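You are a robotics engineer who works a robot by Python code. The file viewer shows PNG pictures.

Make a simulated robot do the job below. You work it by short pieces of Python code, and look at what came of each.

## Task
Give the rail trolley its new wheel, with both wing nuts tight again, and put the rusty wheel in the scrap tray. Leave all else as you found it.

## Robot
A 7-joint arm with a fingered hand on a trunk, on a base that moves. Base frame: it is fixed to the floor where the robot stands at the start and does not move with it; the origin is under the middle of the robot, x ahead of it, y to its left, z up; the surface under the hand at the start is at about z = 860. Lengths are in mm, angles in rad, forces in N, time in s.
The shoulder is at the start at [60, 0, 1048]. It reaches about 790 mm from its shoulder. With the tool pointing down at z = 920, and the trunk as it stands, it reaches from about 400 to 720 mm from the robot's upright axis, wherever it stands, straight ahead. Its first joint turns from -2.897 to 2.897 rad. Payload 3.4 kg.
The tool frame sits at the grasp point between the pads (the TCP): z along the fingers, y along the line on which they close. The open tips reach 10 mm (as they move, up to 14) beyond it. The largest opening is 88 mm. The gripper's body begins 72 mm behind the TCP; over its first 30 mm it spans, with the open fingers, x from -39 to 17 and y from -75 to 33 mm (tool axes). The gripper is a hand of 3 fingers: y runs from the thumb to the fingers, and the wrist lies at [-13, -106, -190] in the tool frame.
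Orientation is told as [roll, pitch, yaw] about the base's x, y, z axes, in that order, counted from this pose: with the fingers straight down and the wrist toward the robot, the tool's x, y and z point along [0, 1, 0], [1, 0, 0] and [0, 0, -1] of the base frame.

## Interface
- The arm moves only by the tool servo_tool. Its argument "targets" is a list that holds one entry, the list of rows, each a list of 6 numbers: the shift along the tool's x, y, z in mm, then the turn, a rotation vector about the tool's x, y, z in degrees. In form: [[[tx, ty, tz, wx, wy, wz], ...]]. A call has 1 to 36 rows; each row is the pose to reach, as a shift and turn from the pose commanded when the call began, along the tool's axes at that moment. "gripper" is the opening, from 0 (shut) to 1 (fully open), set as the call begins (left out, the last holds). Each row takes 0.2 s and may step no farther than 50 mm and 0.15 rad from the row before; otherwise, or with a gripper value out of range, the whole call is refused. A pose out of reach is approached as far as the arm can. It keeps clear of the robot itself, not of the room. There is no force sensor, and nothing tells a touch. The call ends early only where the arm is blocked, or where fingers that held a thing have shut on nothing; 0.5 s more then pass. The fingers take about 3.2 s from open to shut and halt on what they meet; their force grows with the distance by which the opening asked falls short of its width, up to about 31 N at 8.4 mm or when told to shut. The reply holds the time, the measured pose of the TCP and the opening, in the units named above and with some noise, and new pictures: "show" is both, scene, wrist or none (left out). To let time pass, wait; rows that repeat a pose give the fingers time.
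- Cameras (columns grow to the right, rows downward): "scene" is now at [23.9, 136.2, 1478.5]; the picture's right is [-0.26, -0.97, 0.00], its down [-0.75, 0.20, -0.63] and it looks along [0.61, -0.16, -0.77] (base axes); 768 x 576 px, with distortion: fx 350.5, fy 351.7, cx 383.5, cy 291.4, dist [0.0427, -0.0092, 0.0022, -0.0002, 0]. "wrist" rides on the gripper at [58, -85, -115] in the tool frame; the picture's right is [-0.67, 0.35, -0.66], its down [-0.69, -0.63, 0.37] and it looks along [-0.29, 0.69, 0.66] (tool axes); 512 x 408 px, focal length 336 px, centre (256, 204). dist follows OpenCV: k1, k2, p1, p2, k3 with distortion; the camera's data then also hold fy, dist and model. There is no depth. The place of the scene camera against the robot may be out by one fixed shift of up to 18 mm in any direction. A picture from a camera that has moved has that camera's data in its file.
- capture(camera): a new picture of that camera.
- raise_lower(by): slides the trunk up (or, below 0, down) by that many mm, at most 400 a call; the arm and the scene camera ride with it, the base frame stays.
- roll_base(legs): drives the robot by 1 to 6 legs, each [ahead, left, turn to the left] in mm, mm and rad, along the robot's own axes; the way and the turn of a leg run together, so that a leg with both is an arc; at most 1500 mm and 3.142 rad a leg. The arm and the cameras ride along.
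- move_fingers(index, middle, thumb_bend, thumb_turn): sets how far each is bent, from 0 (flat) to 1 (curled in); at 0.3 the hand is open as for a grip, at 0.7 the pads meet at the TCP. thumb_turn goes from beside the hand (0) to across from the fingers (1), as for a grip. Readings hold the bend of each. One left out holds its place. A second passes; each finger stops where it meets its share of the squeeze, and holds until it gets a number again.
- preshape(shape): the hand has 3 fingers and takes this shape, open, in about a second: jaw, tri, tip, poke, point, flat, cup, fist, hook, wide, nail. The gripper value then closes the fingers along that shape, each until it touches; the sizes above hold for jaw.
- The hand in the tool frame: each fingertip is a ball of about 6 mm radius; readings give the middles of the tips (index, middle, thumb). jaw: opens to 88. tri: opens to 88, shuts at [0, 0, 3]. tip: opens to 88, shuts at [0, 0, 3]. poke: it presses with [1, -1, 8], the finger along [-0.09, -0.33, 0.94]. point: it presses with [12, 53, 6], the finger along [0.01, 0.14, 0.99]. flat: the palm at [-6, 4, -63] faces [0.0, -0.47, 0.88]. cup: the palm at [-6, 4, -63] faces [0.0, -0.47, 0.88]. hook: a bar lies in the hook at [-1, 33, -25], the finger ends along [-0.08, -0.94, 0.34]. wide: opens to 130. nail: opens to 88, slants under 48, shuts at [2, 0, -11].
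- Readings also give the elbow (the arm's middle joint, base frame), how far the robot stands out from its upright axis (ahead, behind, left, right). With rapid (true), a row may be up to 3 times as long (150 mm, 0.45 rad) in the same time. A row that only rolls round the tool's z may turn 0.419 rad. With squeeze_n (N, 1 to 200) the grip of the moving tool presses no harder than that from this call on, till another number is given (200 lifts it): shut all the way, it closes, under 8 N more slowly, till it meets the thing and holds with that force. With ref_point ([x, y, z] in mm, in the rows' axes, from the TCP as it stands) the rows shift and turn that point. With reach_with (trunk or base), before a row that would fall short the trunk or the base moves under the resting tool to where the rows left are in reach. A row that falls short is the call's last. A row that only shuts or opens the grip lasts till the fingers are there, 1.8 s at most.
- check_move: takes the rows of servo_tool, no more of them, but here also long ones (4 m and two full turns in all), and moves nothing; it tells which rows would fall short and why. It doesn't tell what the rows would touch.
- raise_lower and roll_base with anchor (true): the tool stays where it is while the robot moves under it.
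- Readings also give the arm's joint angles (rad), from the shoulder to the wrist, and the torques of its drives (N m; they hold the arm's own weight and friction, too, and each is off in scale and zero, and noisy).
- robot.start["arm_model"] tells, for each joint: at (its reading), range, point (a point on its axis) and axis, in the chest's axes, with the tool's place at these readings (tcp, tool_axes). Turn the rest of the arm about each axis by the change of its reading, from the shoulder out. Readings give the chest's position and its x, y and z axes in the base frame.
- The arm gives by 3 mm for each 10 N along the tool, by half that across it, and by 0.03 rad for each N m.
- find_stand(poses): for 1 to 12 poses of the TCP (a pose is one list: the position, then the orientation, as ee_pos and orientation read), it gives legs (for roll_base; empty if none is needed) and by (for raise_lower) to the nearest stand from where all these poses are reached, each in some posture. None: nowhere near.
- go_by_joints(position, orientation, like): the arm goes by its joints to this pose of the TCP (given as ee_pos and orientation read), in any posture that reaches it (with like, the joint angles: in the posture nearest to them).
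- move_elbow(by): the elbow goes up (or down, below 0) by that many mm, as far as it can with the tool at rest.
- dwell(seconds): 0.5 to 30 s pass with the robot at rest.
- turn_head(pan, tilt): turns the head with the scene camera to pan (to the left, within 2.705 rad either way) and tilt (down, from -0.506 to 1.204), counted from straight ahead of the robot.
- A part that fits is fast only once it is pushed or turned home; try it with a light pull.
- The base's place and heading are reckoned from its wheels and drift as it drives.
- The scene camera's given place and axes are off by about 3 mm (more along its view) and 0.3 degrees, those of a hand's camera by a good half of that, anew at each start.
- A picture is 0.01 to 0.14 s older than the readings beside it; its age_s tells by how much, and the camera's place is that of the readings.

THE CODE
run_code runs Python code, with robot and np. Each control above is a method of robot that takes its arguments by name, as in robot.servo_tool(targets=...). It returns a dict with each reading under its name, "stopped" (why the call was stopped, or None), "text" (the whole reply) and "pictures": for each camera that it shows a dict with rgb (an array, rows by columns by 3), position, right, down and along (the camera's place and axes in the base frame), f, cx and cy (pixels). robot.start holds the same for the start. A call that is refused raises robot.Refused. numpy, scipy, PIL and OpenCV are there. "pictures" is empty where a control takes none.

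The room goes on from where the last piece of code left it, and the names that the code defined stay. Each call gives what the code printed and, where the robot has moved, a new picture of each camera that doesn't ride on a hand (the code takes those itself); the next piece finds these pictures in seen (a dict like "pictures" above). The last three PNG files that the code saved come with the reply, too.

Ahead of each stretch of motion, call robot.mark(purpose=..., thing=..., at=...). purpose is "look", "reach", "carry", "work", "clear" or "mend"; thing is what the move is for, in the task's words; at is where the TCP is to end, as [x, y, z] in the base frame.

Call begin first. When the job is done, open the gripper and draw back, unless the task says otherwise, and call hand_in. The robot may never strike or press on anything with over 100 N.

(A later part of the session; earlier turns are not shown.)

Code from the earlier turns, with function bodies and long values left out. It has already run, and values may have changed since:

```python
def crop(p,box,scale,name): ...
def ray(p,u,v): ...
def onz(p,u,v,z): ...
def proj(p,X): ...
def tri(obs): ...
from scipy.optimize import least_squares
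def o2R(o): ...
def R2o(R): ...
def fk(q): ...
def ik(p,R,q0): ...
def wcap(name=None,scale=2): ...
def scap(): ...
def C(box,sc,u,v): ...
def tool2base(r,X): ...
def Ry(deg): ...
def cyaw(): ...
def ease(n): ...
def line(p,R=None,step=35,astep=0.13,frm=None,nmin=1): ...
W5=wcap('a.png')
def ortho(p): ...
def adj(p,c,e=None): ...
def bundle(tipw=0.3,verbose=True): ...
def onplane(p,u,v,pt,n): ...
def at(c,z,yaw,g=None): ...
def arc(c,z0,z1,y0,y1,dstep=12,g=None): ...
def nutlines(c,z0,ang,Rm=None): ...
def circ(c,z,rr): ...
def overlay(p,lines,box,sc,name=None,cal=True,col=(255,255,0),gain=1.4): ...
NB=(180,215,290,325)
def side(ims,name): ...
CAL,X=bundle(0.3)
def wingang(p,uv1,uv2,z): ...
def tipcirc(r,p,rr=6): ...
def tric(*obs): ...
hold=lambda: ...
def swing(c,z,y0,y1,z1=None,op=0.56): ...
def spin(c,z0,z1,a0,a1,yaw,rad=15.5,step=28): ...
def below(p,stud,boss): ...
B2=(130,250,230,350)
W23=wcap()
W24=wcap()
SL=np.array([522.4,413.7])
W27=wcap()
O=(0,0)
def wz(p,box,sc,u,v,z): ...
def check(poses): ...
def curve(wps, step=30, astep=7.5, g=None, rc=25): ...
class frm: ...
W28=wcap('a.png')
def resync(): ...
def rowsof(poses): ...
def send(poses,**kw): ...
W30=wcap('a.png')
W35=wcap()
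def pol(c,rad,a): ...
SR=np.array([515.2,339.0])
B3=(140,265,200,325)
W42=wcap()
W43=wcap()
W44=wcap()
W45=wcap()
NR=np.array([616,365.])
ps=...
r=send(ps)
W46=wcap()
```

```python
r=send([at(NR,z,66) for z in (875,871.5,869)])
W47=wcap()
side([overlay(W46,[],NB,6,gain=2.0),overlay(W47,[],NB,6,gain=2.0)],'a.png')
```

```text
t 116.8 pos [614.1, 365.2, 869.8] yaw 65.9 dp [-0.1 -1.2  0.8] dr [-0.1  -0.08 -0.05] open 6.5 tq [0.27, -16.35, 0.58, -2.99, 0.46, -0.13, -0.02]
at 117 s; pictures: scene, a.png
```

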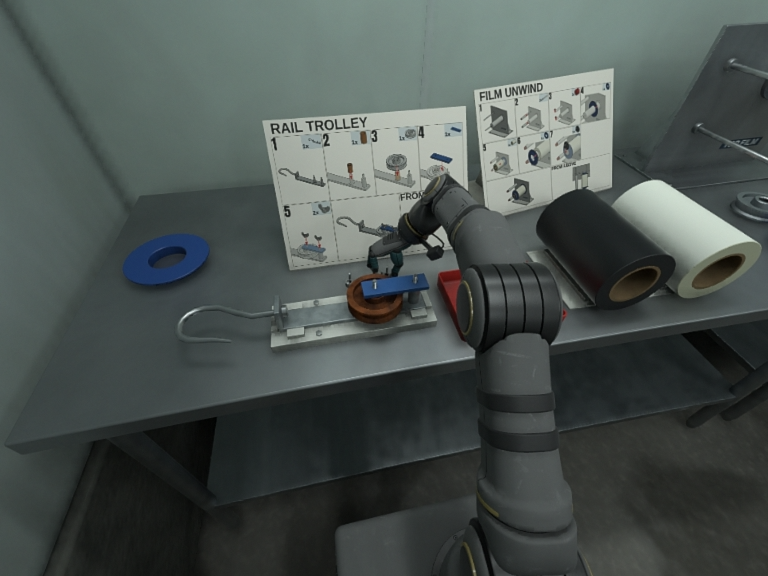

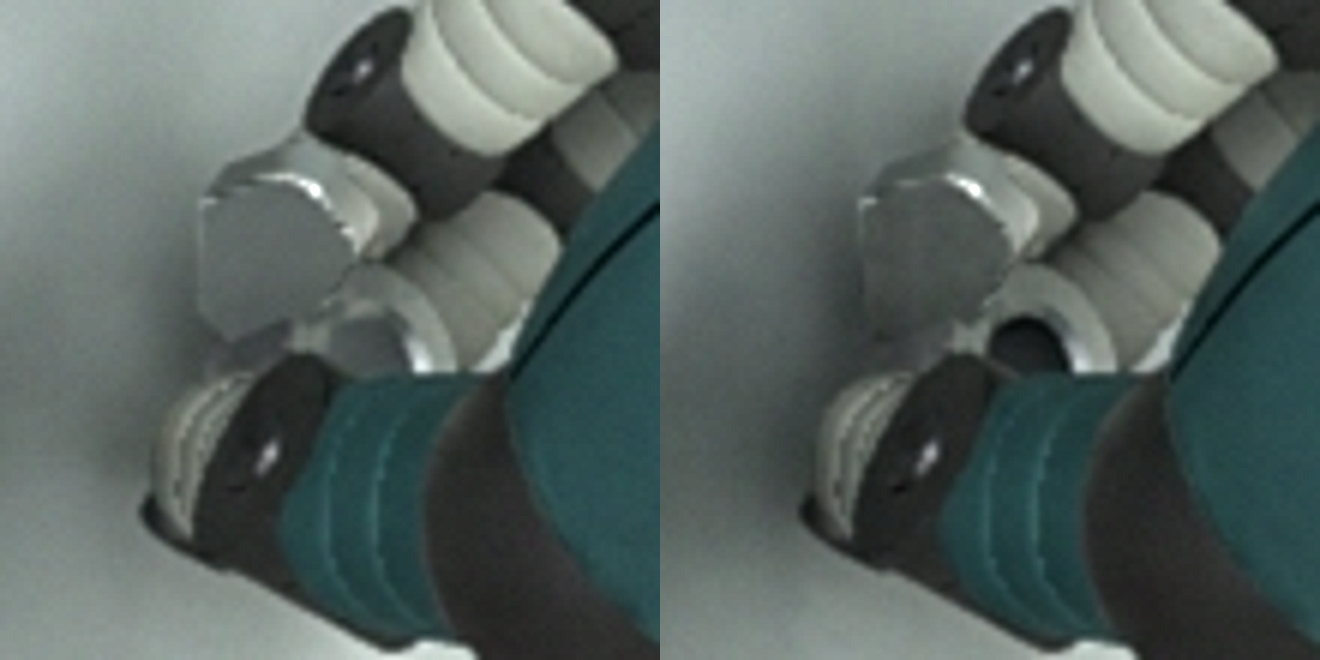

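```python
def fitcirc(obs,x0):
    Q=[(adj(p,CAL),uv) for p,uvs in obs for uv in uvs]
    RR=[ray(q,*uv) for q,uv in Q]
    def f(x): return [np.linalg.norm((o+r*(x[2]-o[2])/r[2])[:2]-x[:2])-x[3] for o,r in RR]
    r=least_squares(f,x0);return r.x.round(1),r.fun.std().round(2)
H2=lambda L:[C(O,2,*a) for a in L]
print('outer',fitcirc([(W5,H2([(290,423),(230,434),(451,610),(440,545),(300,776),(240,778)])),(W27,H2([(360,387),(290,401),(430,407),(380,798),(480,752)])),(W28,H2([(20,209),(150,233),(260,305),(313,430),(280,540),(180,612)])),(W30,H2([(100,72),(276,212),(351,338),(376,470),(340,650),(235,810)]))],[523,413,925,50]))
print('inner',fitcirc([(W5,H2([(285,455),(205,495),(166,610),(200,690),(300,732)])),(W27,H2([(365,424),(290,452),(239,570),(390,743)])),(W28,H2([(40,250),(275,430),(240,510),(100,575)])),(W30,H2([(100,146),(301,460),(260,620),(130,770)]))],[523,413,925,40]))
def plate_lines(c,z,ang,th=6):
    a=np.radians(ang);u=np.array([-np.sin(a),np.cos(a),0]); n=np.array([np.cos(a),np.sin(a),0]);o=np.r_[c[:2],z]
    P=np.array([o+i*60*u+j*18*n for i,j in((1,1),(1,-1),(-1,-1),(-1,1),(1,1))])
    return [P,P-[0,0,th],circ(o+37.5*u,z,4.6),circ(o-37.5*u,z,4.6)]
PC=(SL+SR)/2
overlay(W35,plate_lines(PC,939.5,-5.4),(0,100,260,380),4,'a.png');
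overlay(W5,plate_lines(PC+[1,0],939.5,-5.3)+[circ(SL+[1,0],925,50),circ(SL+[1,0],897,50),circ(SL+[1,0],931,18)],(30,150,270,408),4.5,'b.png');
```

```text
outer (array([522.5, 413.4, 924.3,  51.9]), np.float64(0.89))
inner (array([521.9, 412.6, 924. ,  41.3]), np.float64(1.03))
at 117 s; pictures: a.png, b.png
```

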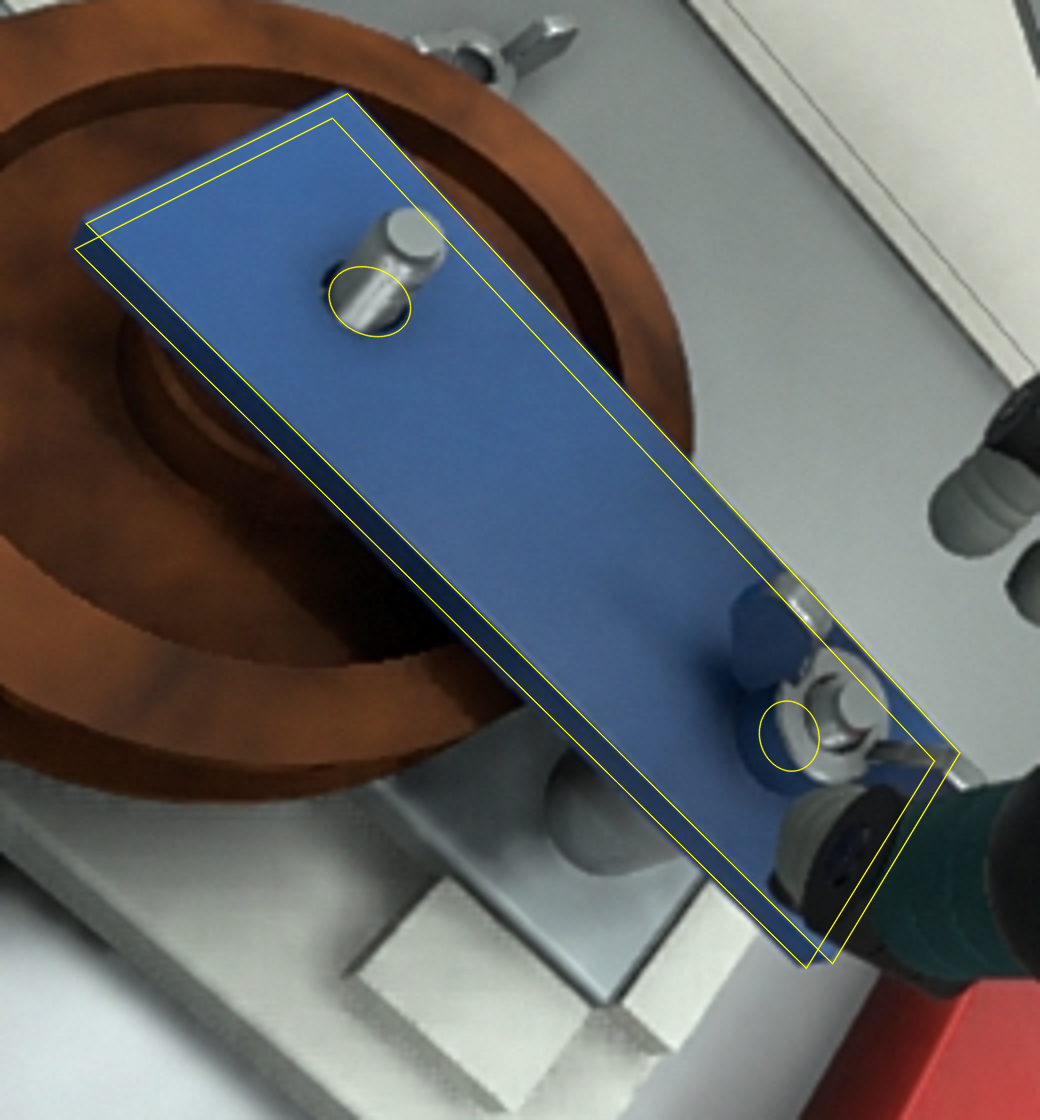

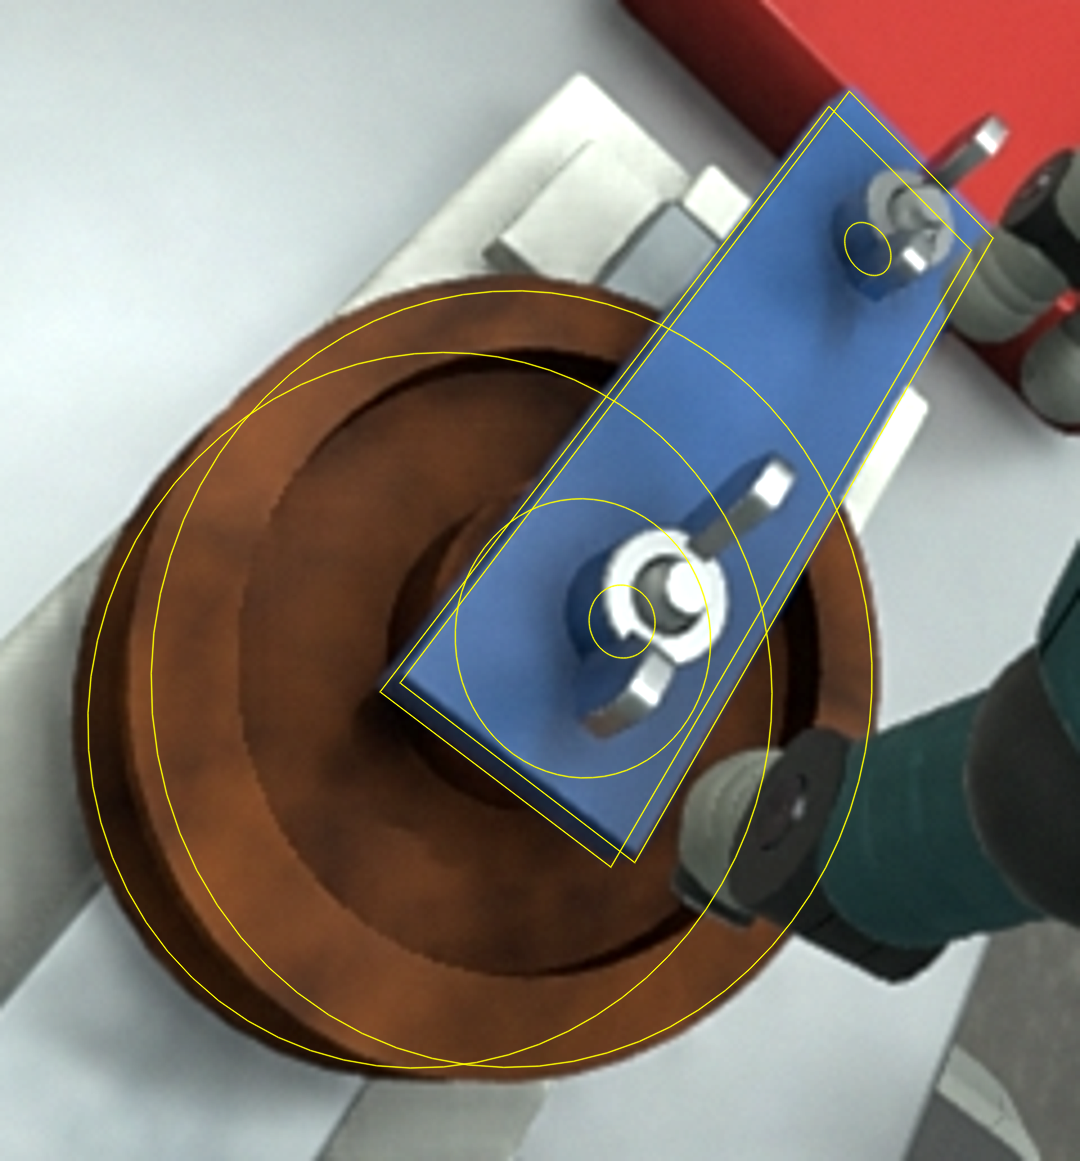

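```python
robot.mark(purpose='clear',thing='wing nut',at=[616,365,915])
r=send([at(NR,z,66) for z in (869,869.5,870,872,880,895,915)],gripper=0.4)
W48=wcap();crop(W48,(130,200,310,380),5,'a.png')
robot.mark(purpose='reach',thing='blue plate',at=[519,376,942])
GP=np.array([-1.0,0,0])
r=send(curve([(610,366,980,50),(*PC,985,0),(*PC,962,-5.4)],g=GP),gripper=0.58)
W49=wcap()
overlay(W49,plate_lines(PC,939.5,-5.4)+[circ(SL,955.4,3),circ(SR,955.4,3)],(70,130,330,408),4,'b.png');
```

```text
t 119.8 pos [614.9, 367.6, 915.0] yaw 65.9 dp [0.7 1.2 0. ] dr [-0.1  -0.08 -0.05] open 35.1 tq [0.07, -16.68, 0.5, -3.43, 0.44, -0.03, 0.04]
t 122.7 pos [519.4, 377.8, 963.2] yaw -5.2 dp [0.5 0.5 1.2] dr [ 0.21 -0.25  0.24] open 50.3 tq [0.39, -7.46, 0.33, -3.26, -0.13, -0.5, 0.03]
at 123 s; pictures: scene, a.png, b.png
```

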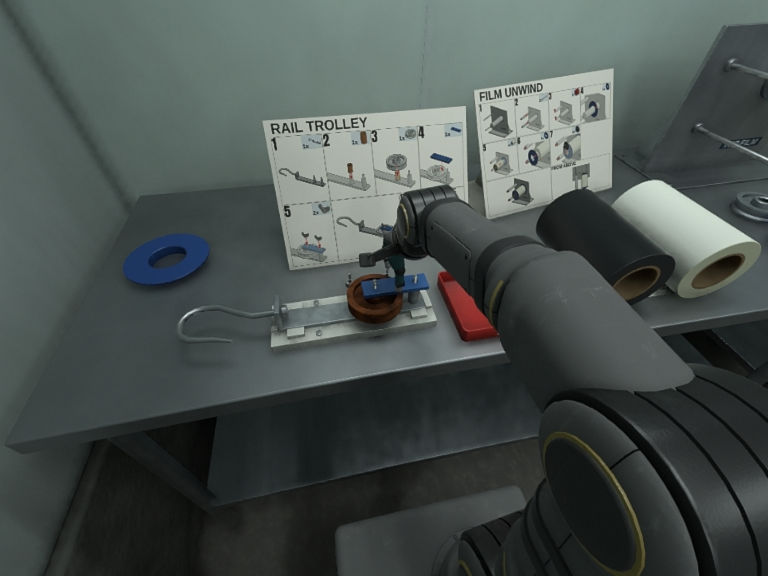

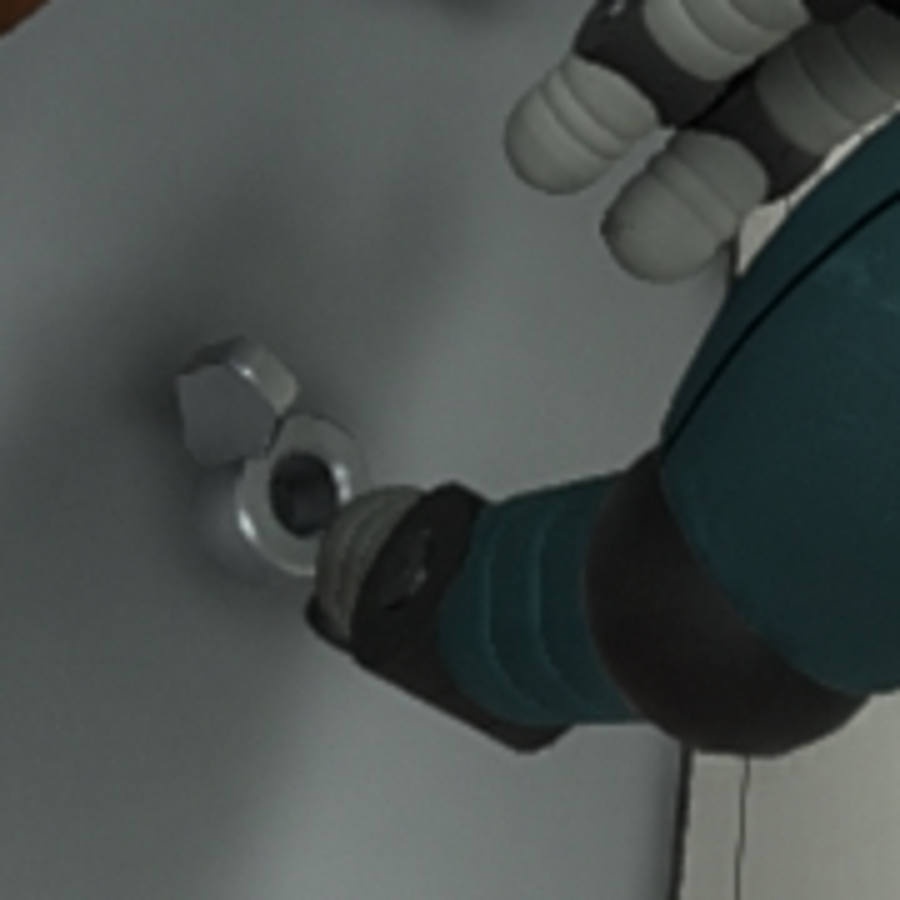

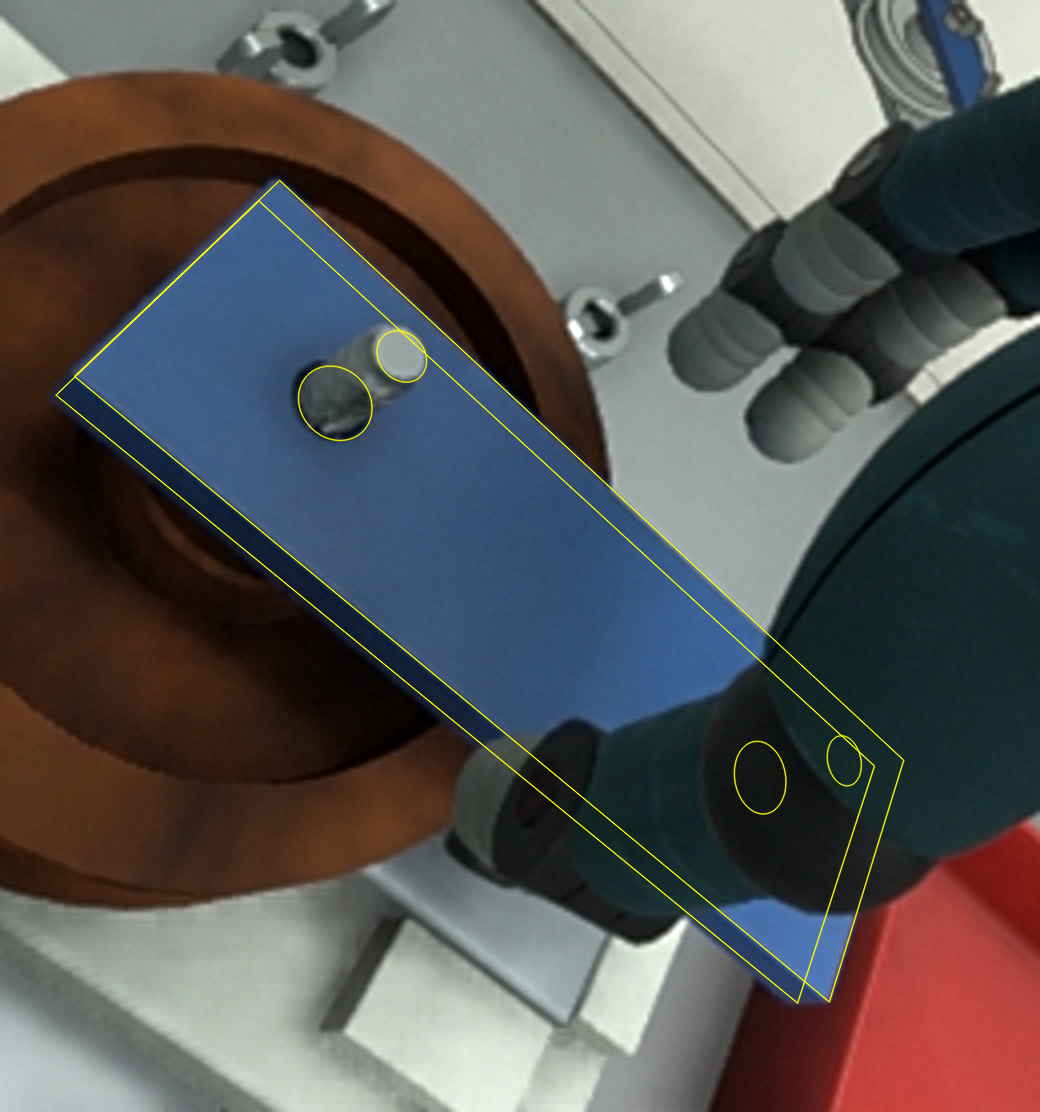

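```python
GP=np.array([-1.0,-0.8,0])
r=send(line(*at(PC,940.8,-5.4,GP),step=12))
W50=wcap()
r=send(hold(),gripper=0,squeeze_n=12);print(r['fingertips'])
W51=wcap();R51=r
robot.mark(purpose='carry',thing='blue plate',at=[638,545,869])
r=send([at(PC,z,-5.4,GP) for z in (943,946,950)]);print(r['fingertips'])
W52=wcap()
PB=(90,130,330,390)
side([overlay(W51,plate_lines(PC,939.5,-5.4),PB,3.2),overlay(W52,plate_lines(PC,948.7,-5.4),PB,3.2)],'a.png')
```

```text
t 123.7 pos [520.2, 375.7, 942.1] yaw -5.2 dp [ 0.5 -1.6  1.3] dr [ 0.21 -0.25  0.24] open 50.3 tq [0.1, -7.71, 0.12, -3.22, -0.06, -0.51, 0.0]
t 125.1 pos [520.1, 375.9, 941.7] yaw -5.2 dp [ 0.4 -1.4  0.9] dr [ 0.21 -0.25  0.24] open 31.6 tq [0.36, -8.23, 0.0, -3.75, -0.11, -0.42, -0.01]
[[5.5, 21.4, 3.1], [-9.5, 20.8, 2.7], [0.2, -23.7, 1.9]]
t 126.1 pos [519.6, 377.9, 949.1] yaw -5.2 dp [-0.1  0.6 -0.9] dr [ 0.21 -0.25  0.24] open 30.9 tq [0.01, -10.28, 0.32, -4.2, 0.05, -0.51, 0.02]
[[5.5, 21.4, 3.1], [-9.4, 20.9, 3.9], [0.2, -23.7, 1.9]]
at 126 s; pictures: scene, a.png
```

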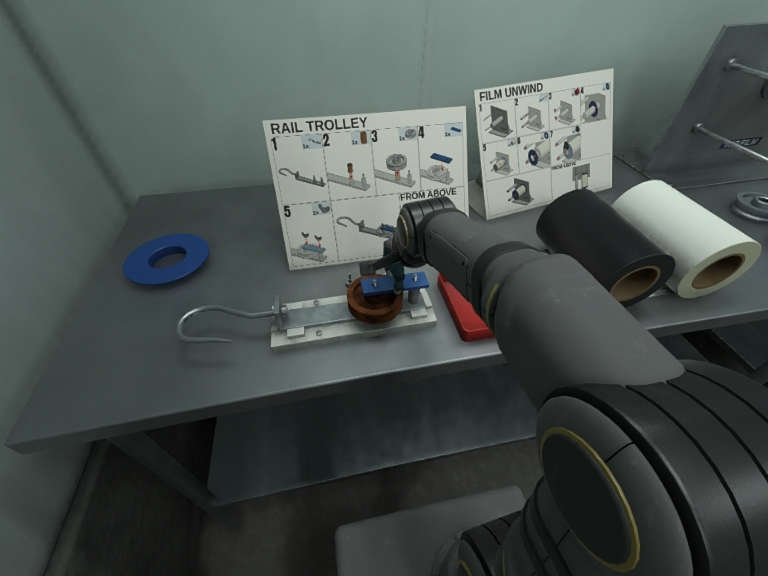

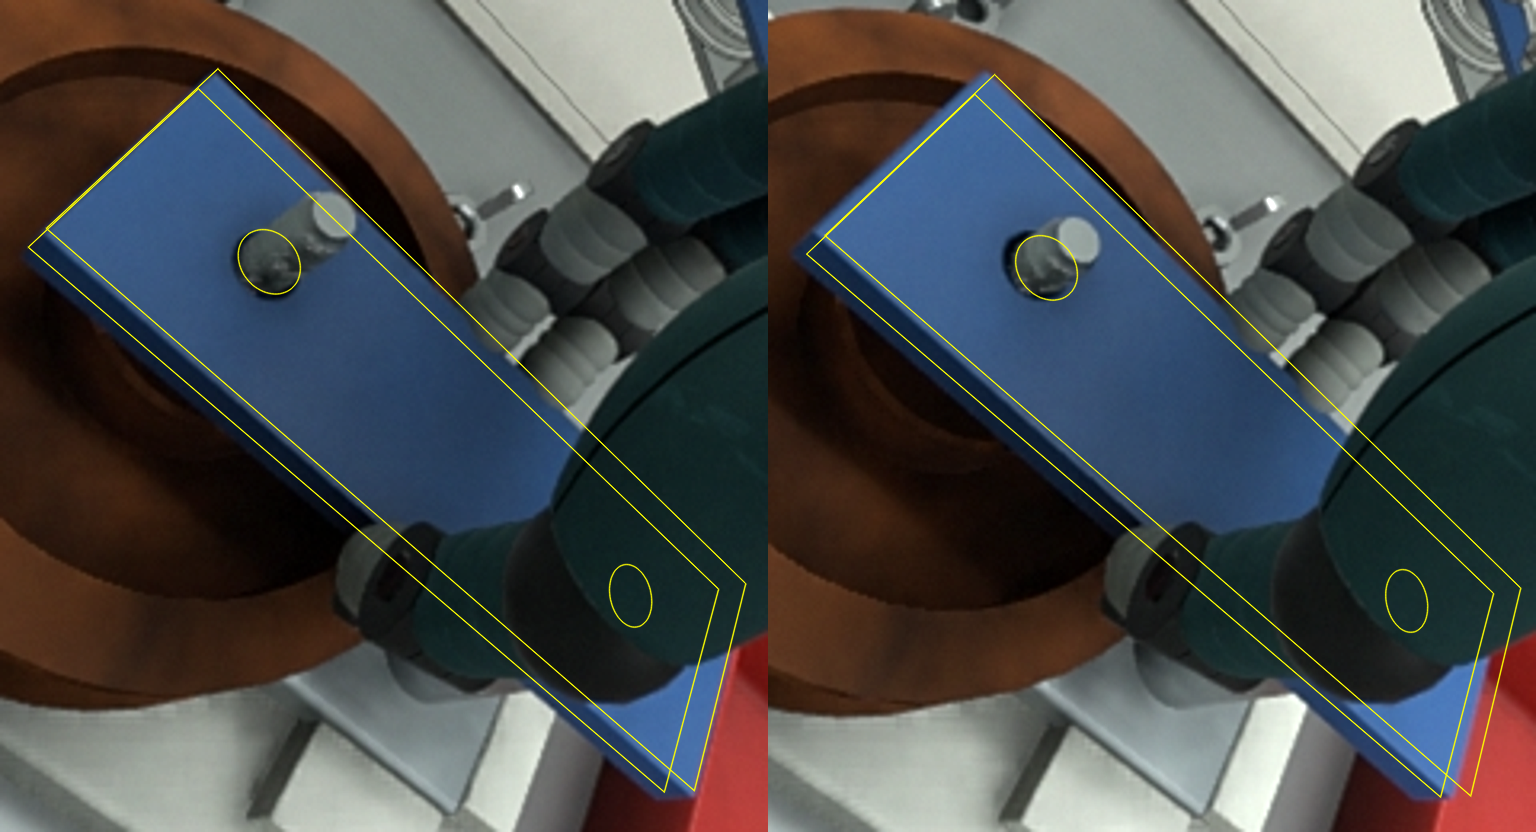

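```python
PP=np.array([636,548.])
ps=[at(PC,z,-5.4,GP) for z in (955,961,968)]
with frm(ps[-1]): ps+=curve([(*PC,985,-5.4),(630,540,975,-5.4),(*PP,920,-5.4),(*PP,882,-5.4)],g=GP,step=28)
r=send(ps);print(r['fingertips'])
W53=wcap()
overlay(W53,plate_lines(PP,880.5,-5.4),(0,0,512,408),2,'a.png');
```

```text
t 130.1 pos [638.8, 548.5, 881.7] yaw -5.2 dp [ 1.9 -0.4 -0.3] dr [ 0.16 -0.13  0.24] open 30.7 tq [0.08, -17.22, 0.05, -4.03, -0.43, -0.61, 0.05]
[[3.7, 21.1, 3.7], [-9.0, 19.9, 2.9], [1.5, -23.2, 2.3]]
at 130 s; pictures: scene, a.png
```

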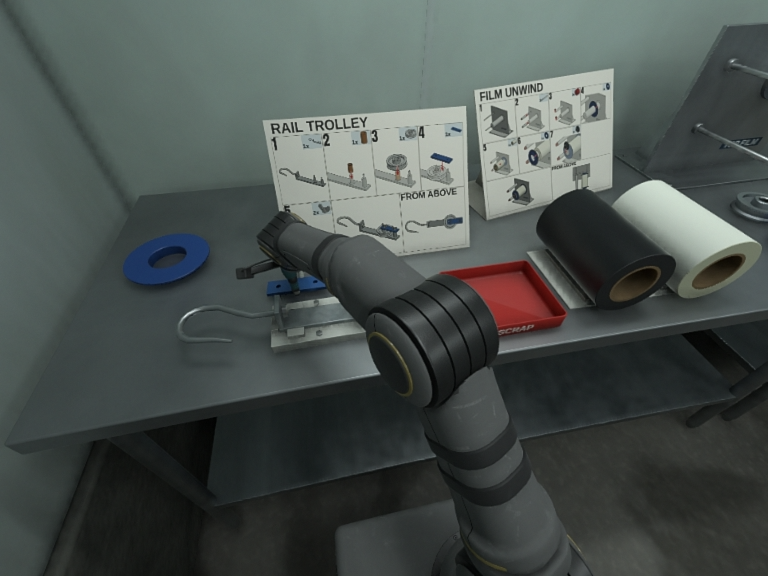

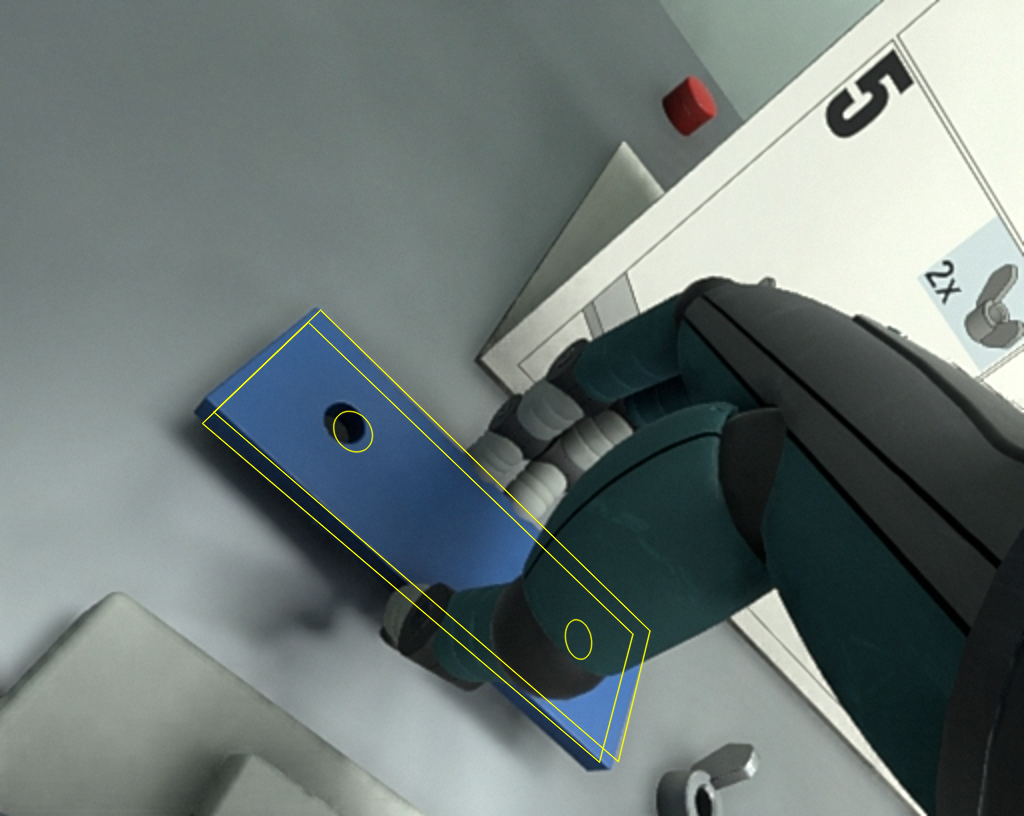

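```python
r=send([at(PP,z,-5.4,GP) for z in (876,871.5,869)])
robot.mark(purpose='clear',thing='blue plate',at=[636,548,915])
r=send([at(PP,z,-5.4,GP) for z in (869,869.5,871,876,890,915)],gripper=0.58)
W54=wcap()
overlay(W54,plate_lines(PP,866,-5.4),(0,0,512,408),2,'a.png')
robot.mark(purpose='reach',thing='rusty wheel',at=[522.4,413.7,930])
r=send(curve([(630,535,985,-5.4),(*SL,995,-5.4),(*SL,975,-5.4)],g=GP),gripper=0.64)
W55=wcap('b.png')
crop(scap(),(330,250,440,330),9,'c.png')
```

```text
t 130.9 pos [638.4, 548.6, 870.8] yaw -5.2 dp [ 1.5 -0.3  1.8] dr [ 0.16 -0.13  0.24] open 29.3 tq [0.07, -14.4, -0.04, -3.03, -0.26, -0.34, 0.01]
t 133.6 pos [636.4, 549.1, 914.1] yaw -5.3 dp [-0.5  0.2 -0.9] dr [ 0.11 -0.01  0.13] open 50.9 tq [0.09, -15.35, 0.3, -3.62, -0.25, -0.33, -0.03]
t 136.3 pos [523.0, 414.0, 975.8] yaw -5.3 dp [-0.3 -0.6  0.8] dr [ 0.1  -0.12  0.13] open 57.6 tq [0.12, -7.61, 0.1, -3.6, -0.17, -0.41, 0.01]
at 136 s; pictures: scene, a.png, b.png, c.png
```

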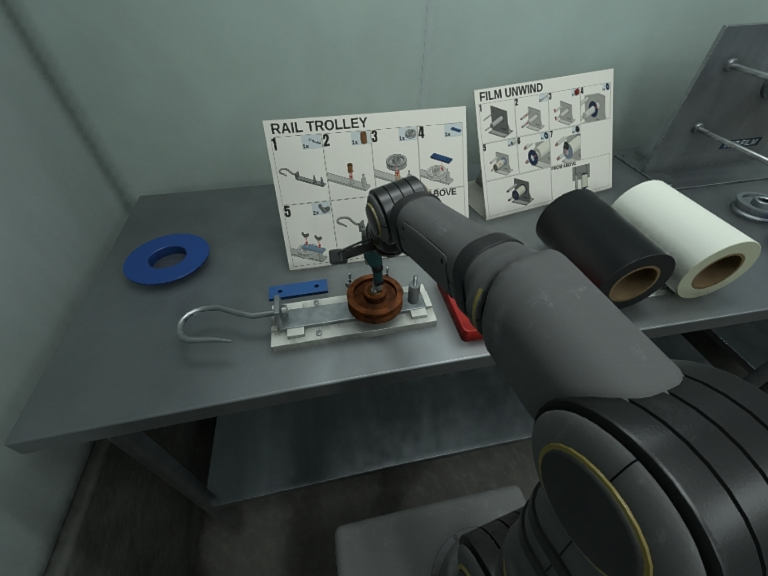

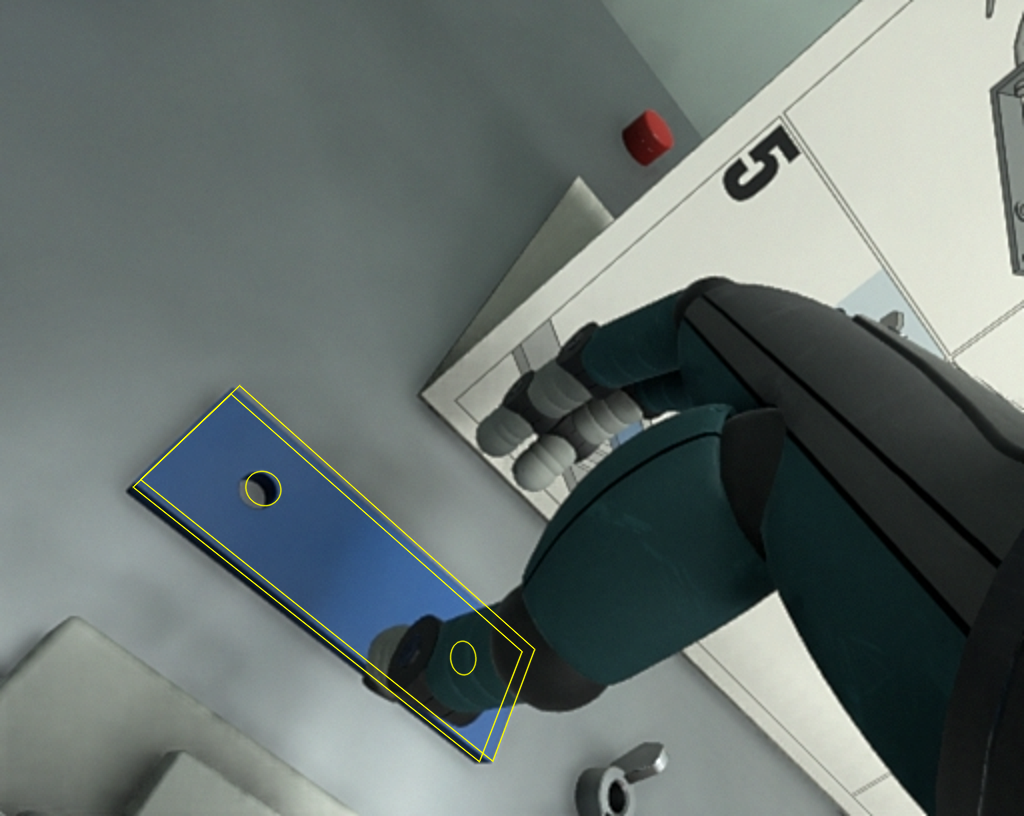

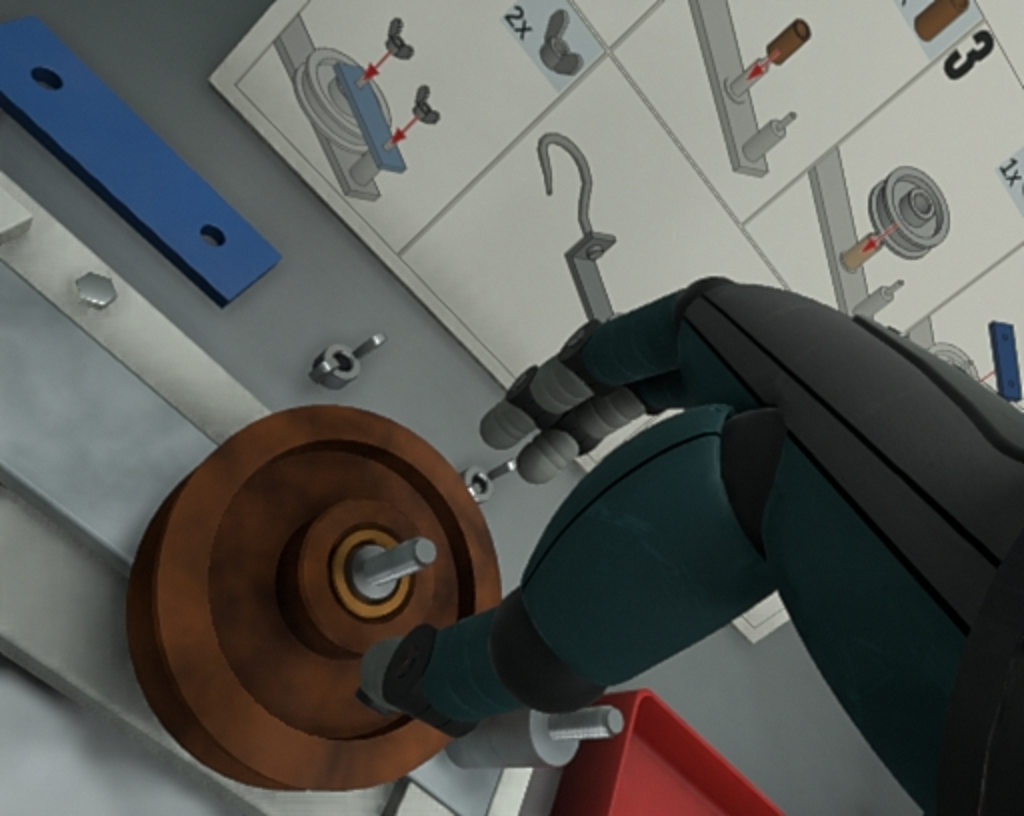

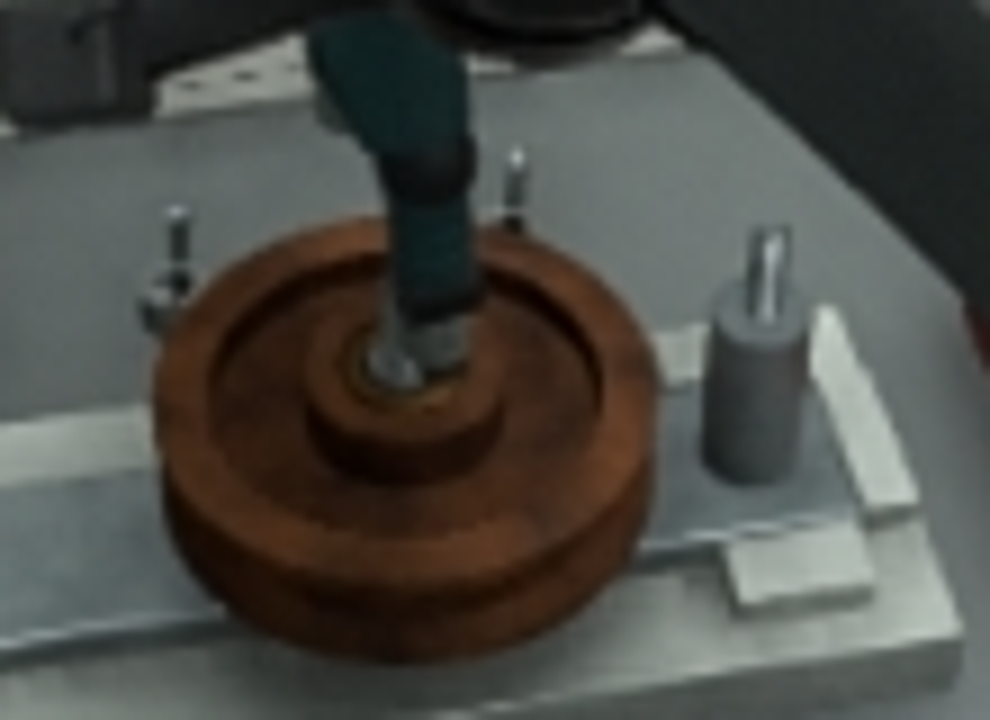

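```python
WB=(120,230,240,350)
side([overlay(W55,[],WB,6,gain=2.2),overlay(W55,[circ(SL,955.4,3),circ(SL,933.5,8),circ(SL,932.5,12),circ(SL,931,20),circ(SL,916,20)],WB,6,gain=2.2)],'a.png')
overlay(W55,[circ(SL,924,52),circ(SL,924,41.3),circ(SL,916,41.3),circ(SL,897,52),circ(SR,955.4,3),circ(SR,933.5,10),circ(SR,886,10)],(50,190,330,408),4,'b.png',gain=2.0);
```

```text
at 136 s; pictures: a.png, b.png
```

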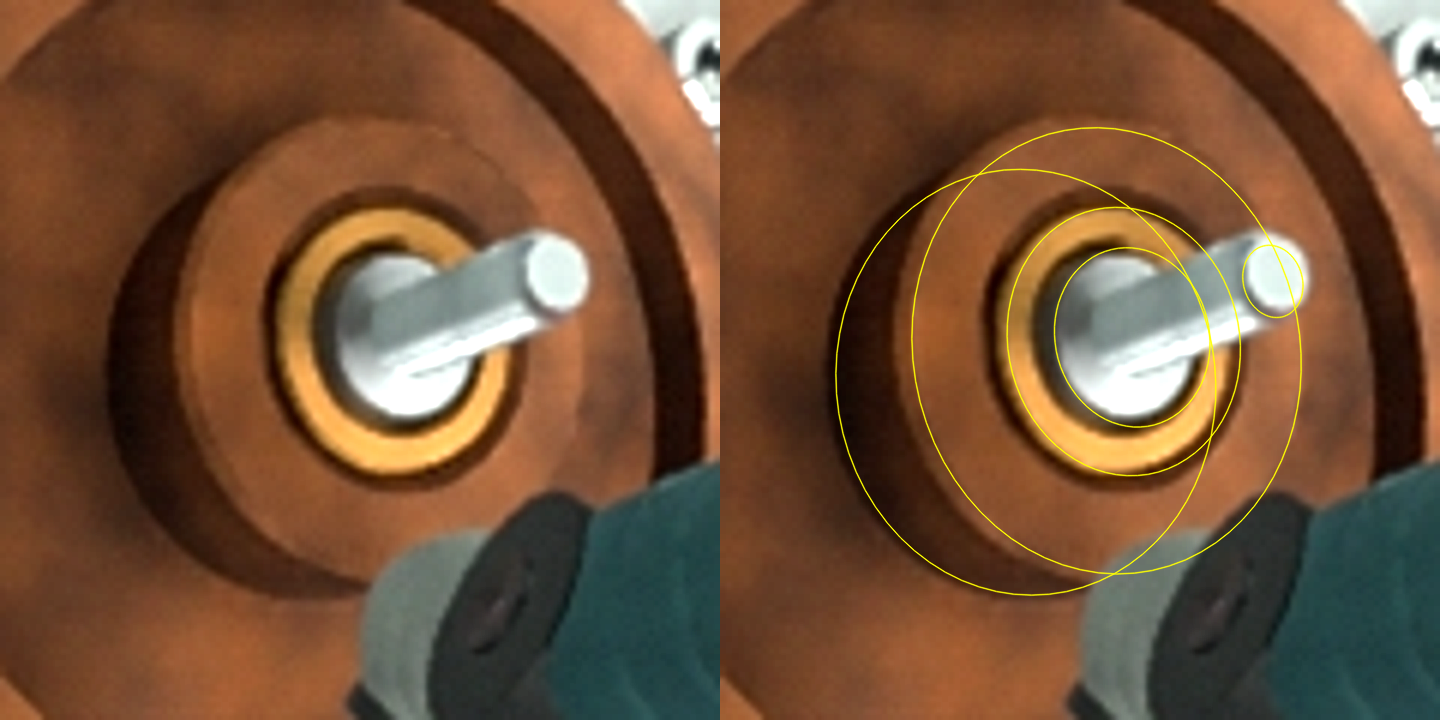

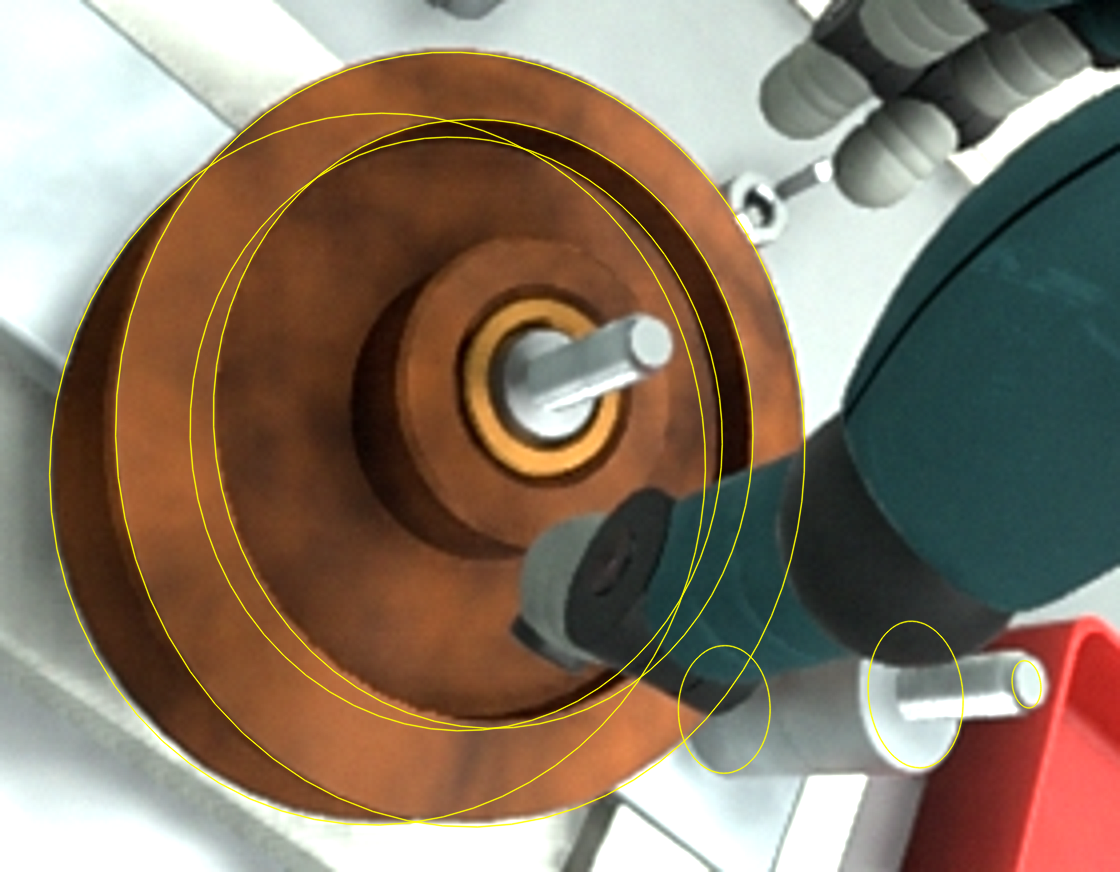

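```python
GW=np.array([-1.2,-0.5,0])
WC=np.array([522.2,414.0])
r=send(line(*at(WC,926.5,-5.4,GW),step=14),gripper=0.56)
W56=wcap()
r=send(hold(),gripper=0,squeeze_n=200);print(r['fingertips'])
W57=wcap()
robot.mark(purpose='carry',thing='rusty wheel',at=[490,180,899])
r=send([at(WC,z,-5.4,GW) for z in (929,933,938,944)]);print(r['fingertips'])
W58=wcap()
WB=(160,190,310,350)
side([overlay(w,[],WB,3.5,gain=1.8) for w in(W56,W57,W58)],'a.png')
```

```text
t 137.8 pos [522.6, 415.1, 927.1] yaw -5.3 dp [-0.2 -0.   0.6] dr [ 0.1  -0.12  0.13] open 49.8 tq [0.05, -8.91, 0.35, -3.13, -0.21, -0.49, 0.03]
t 139.4 pos [522.3, 414.2, 927.4] yaw -5.3 dp [-0.5 -0.9  0.9] dr [ 0.1  -0.12  0.07] open 30.7 tq [0.65, -8.58, -0.31, -3.31, -0.4, -0.33, -0.02]
[[7.1, 21.6, 2.8], [-9.0, 22.8, 2.9], [0.8, -22.5, 2.0]]
t 140.9 pos [523.7, 415.6, 943.8] yaw -5.3 dp [ 0.9  0.5 -0.2] dr [ 0.11 -0.01  0.13] open 27.6 tq [0.22, -14.28, -0.03, -6.17, -0.13, -1.14, 0.04]
[[6.8, 21.5, 3.6], [-9.0, 22.8, 2.9], [-0.8, -23.0, 2.0]]
at 141 s; pictures: scene, a.png
```

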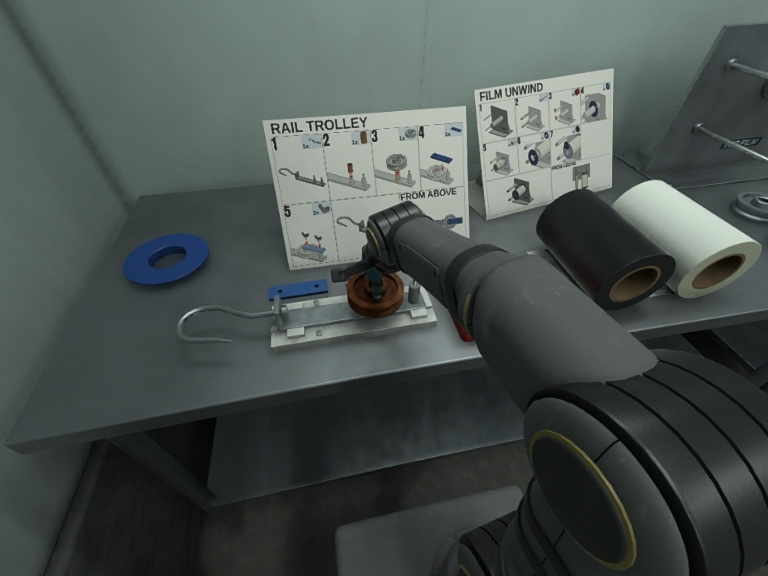

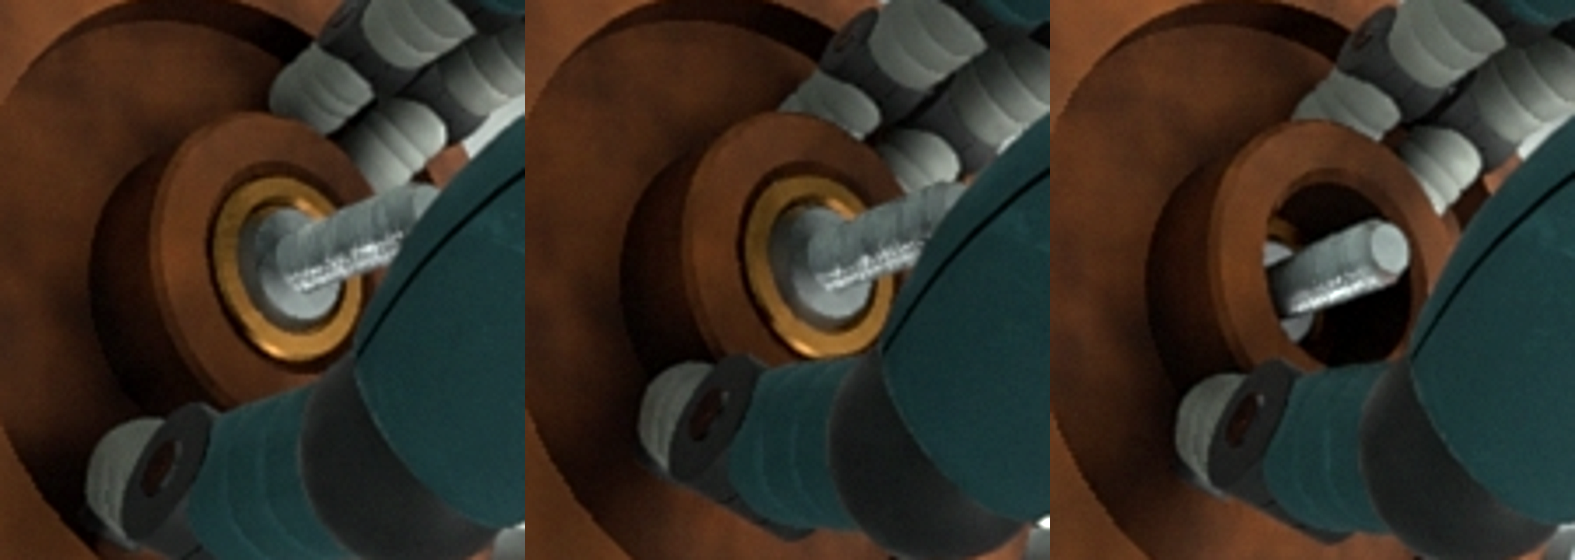

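```python
r=send([at(WC,z,-5.4,GW) for z in (950,958,967,977,988,998,1006)]);print(r['fingertips'])
W59=wcap()
side([overlay(w,[],WB,3.5,gain=1.8) for w in(W57,W58,W59)],'a.png')
crop(scap(),(330,240,440,330),9,'c.png')
```

```text
t 142.9 pos [522.7, 416.5, 1005.7] yaw -5.3 dp [-0.1  1.4 -0.3] dr [ 0.11 -0.01  0.13] open 27.6 tq [0.32, -14.11, -0.07, -5.9, -0.16, -1.25, 0.03]
[[6.8, 21.5, 3.6], [-9.0, 22.8, 2.9], [1.6, -23.3, 3.3]]
at 143 s; pictures: scene, a.png, c.png
```

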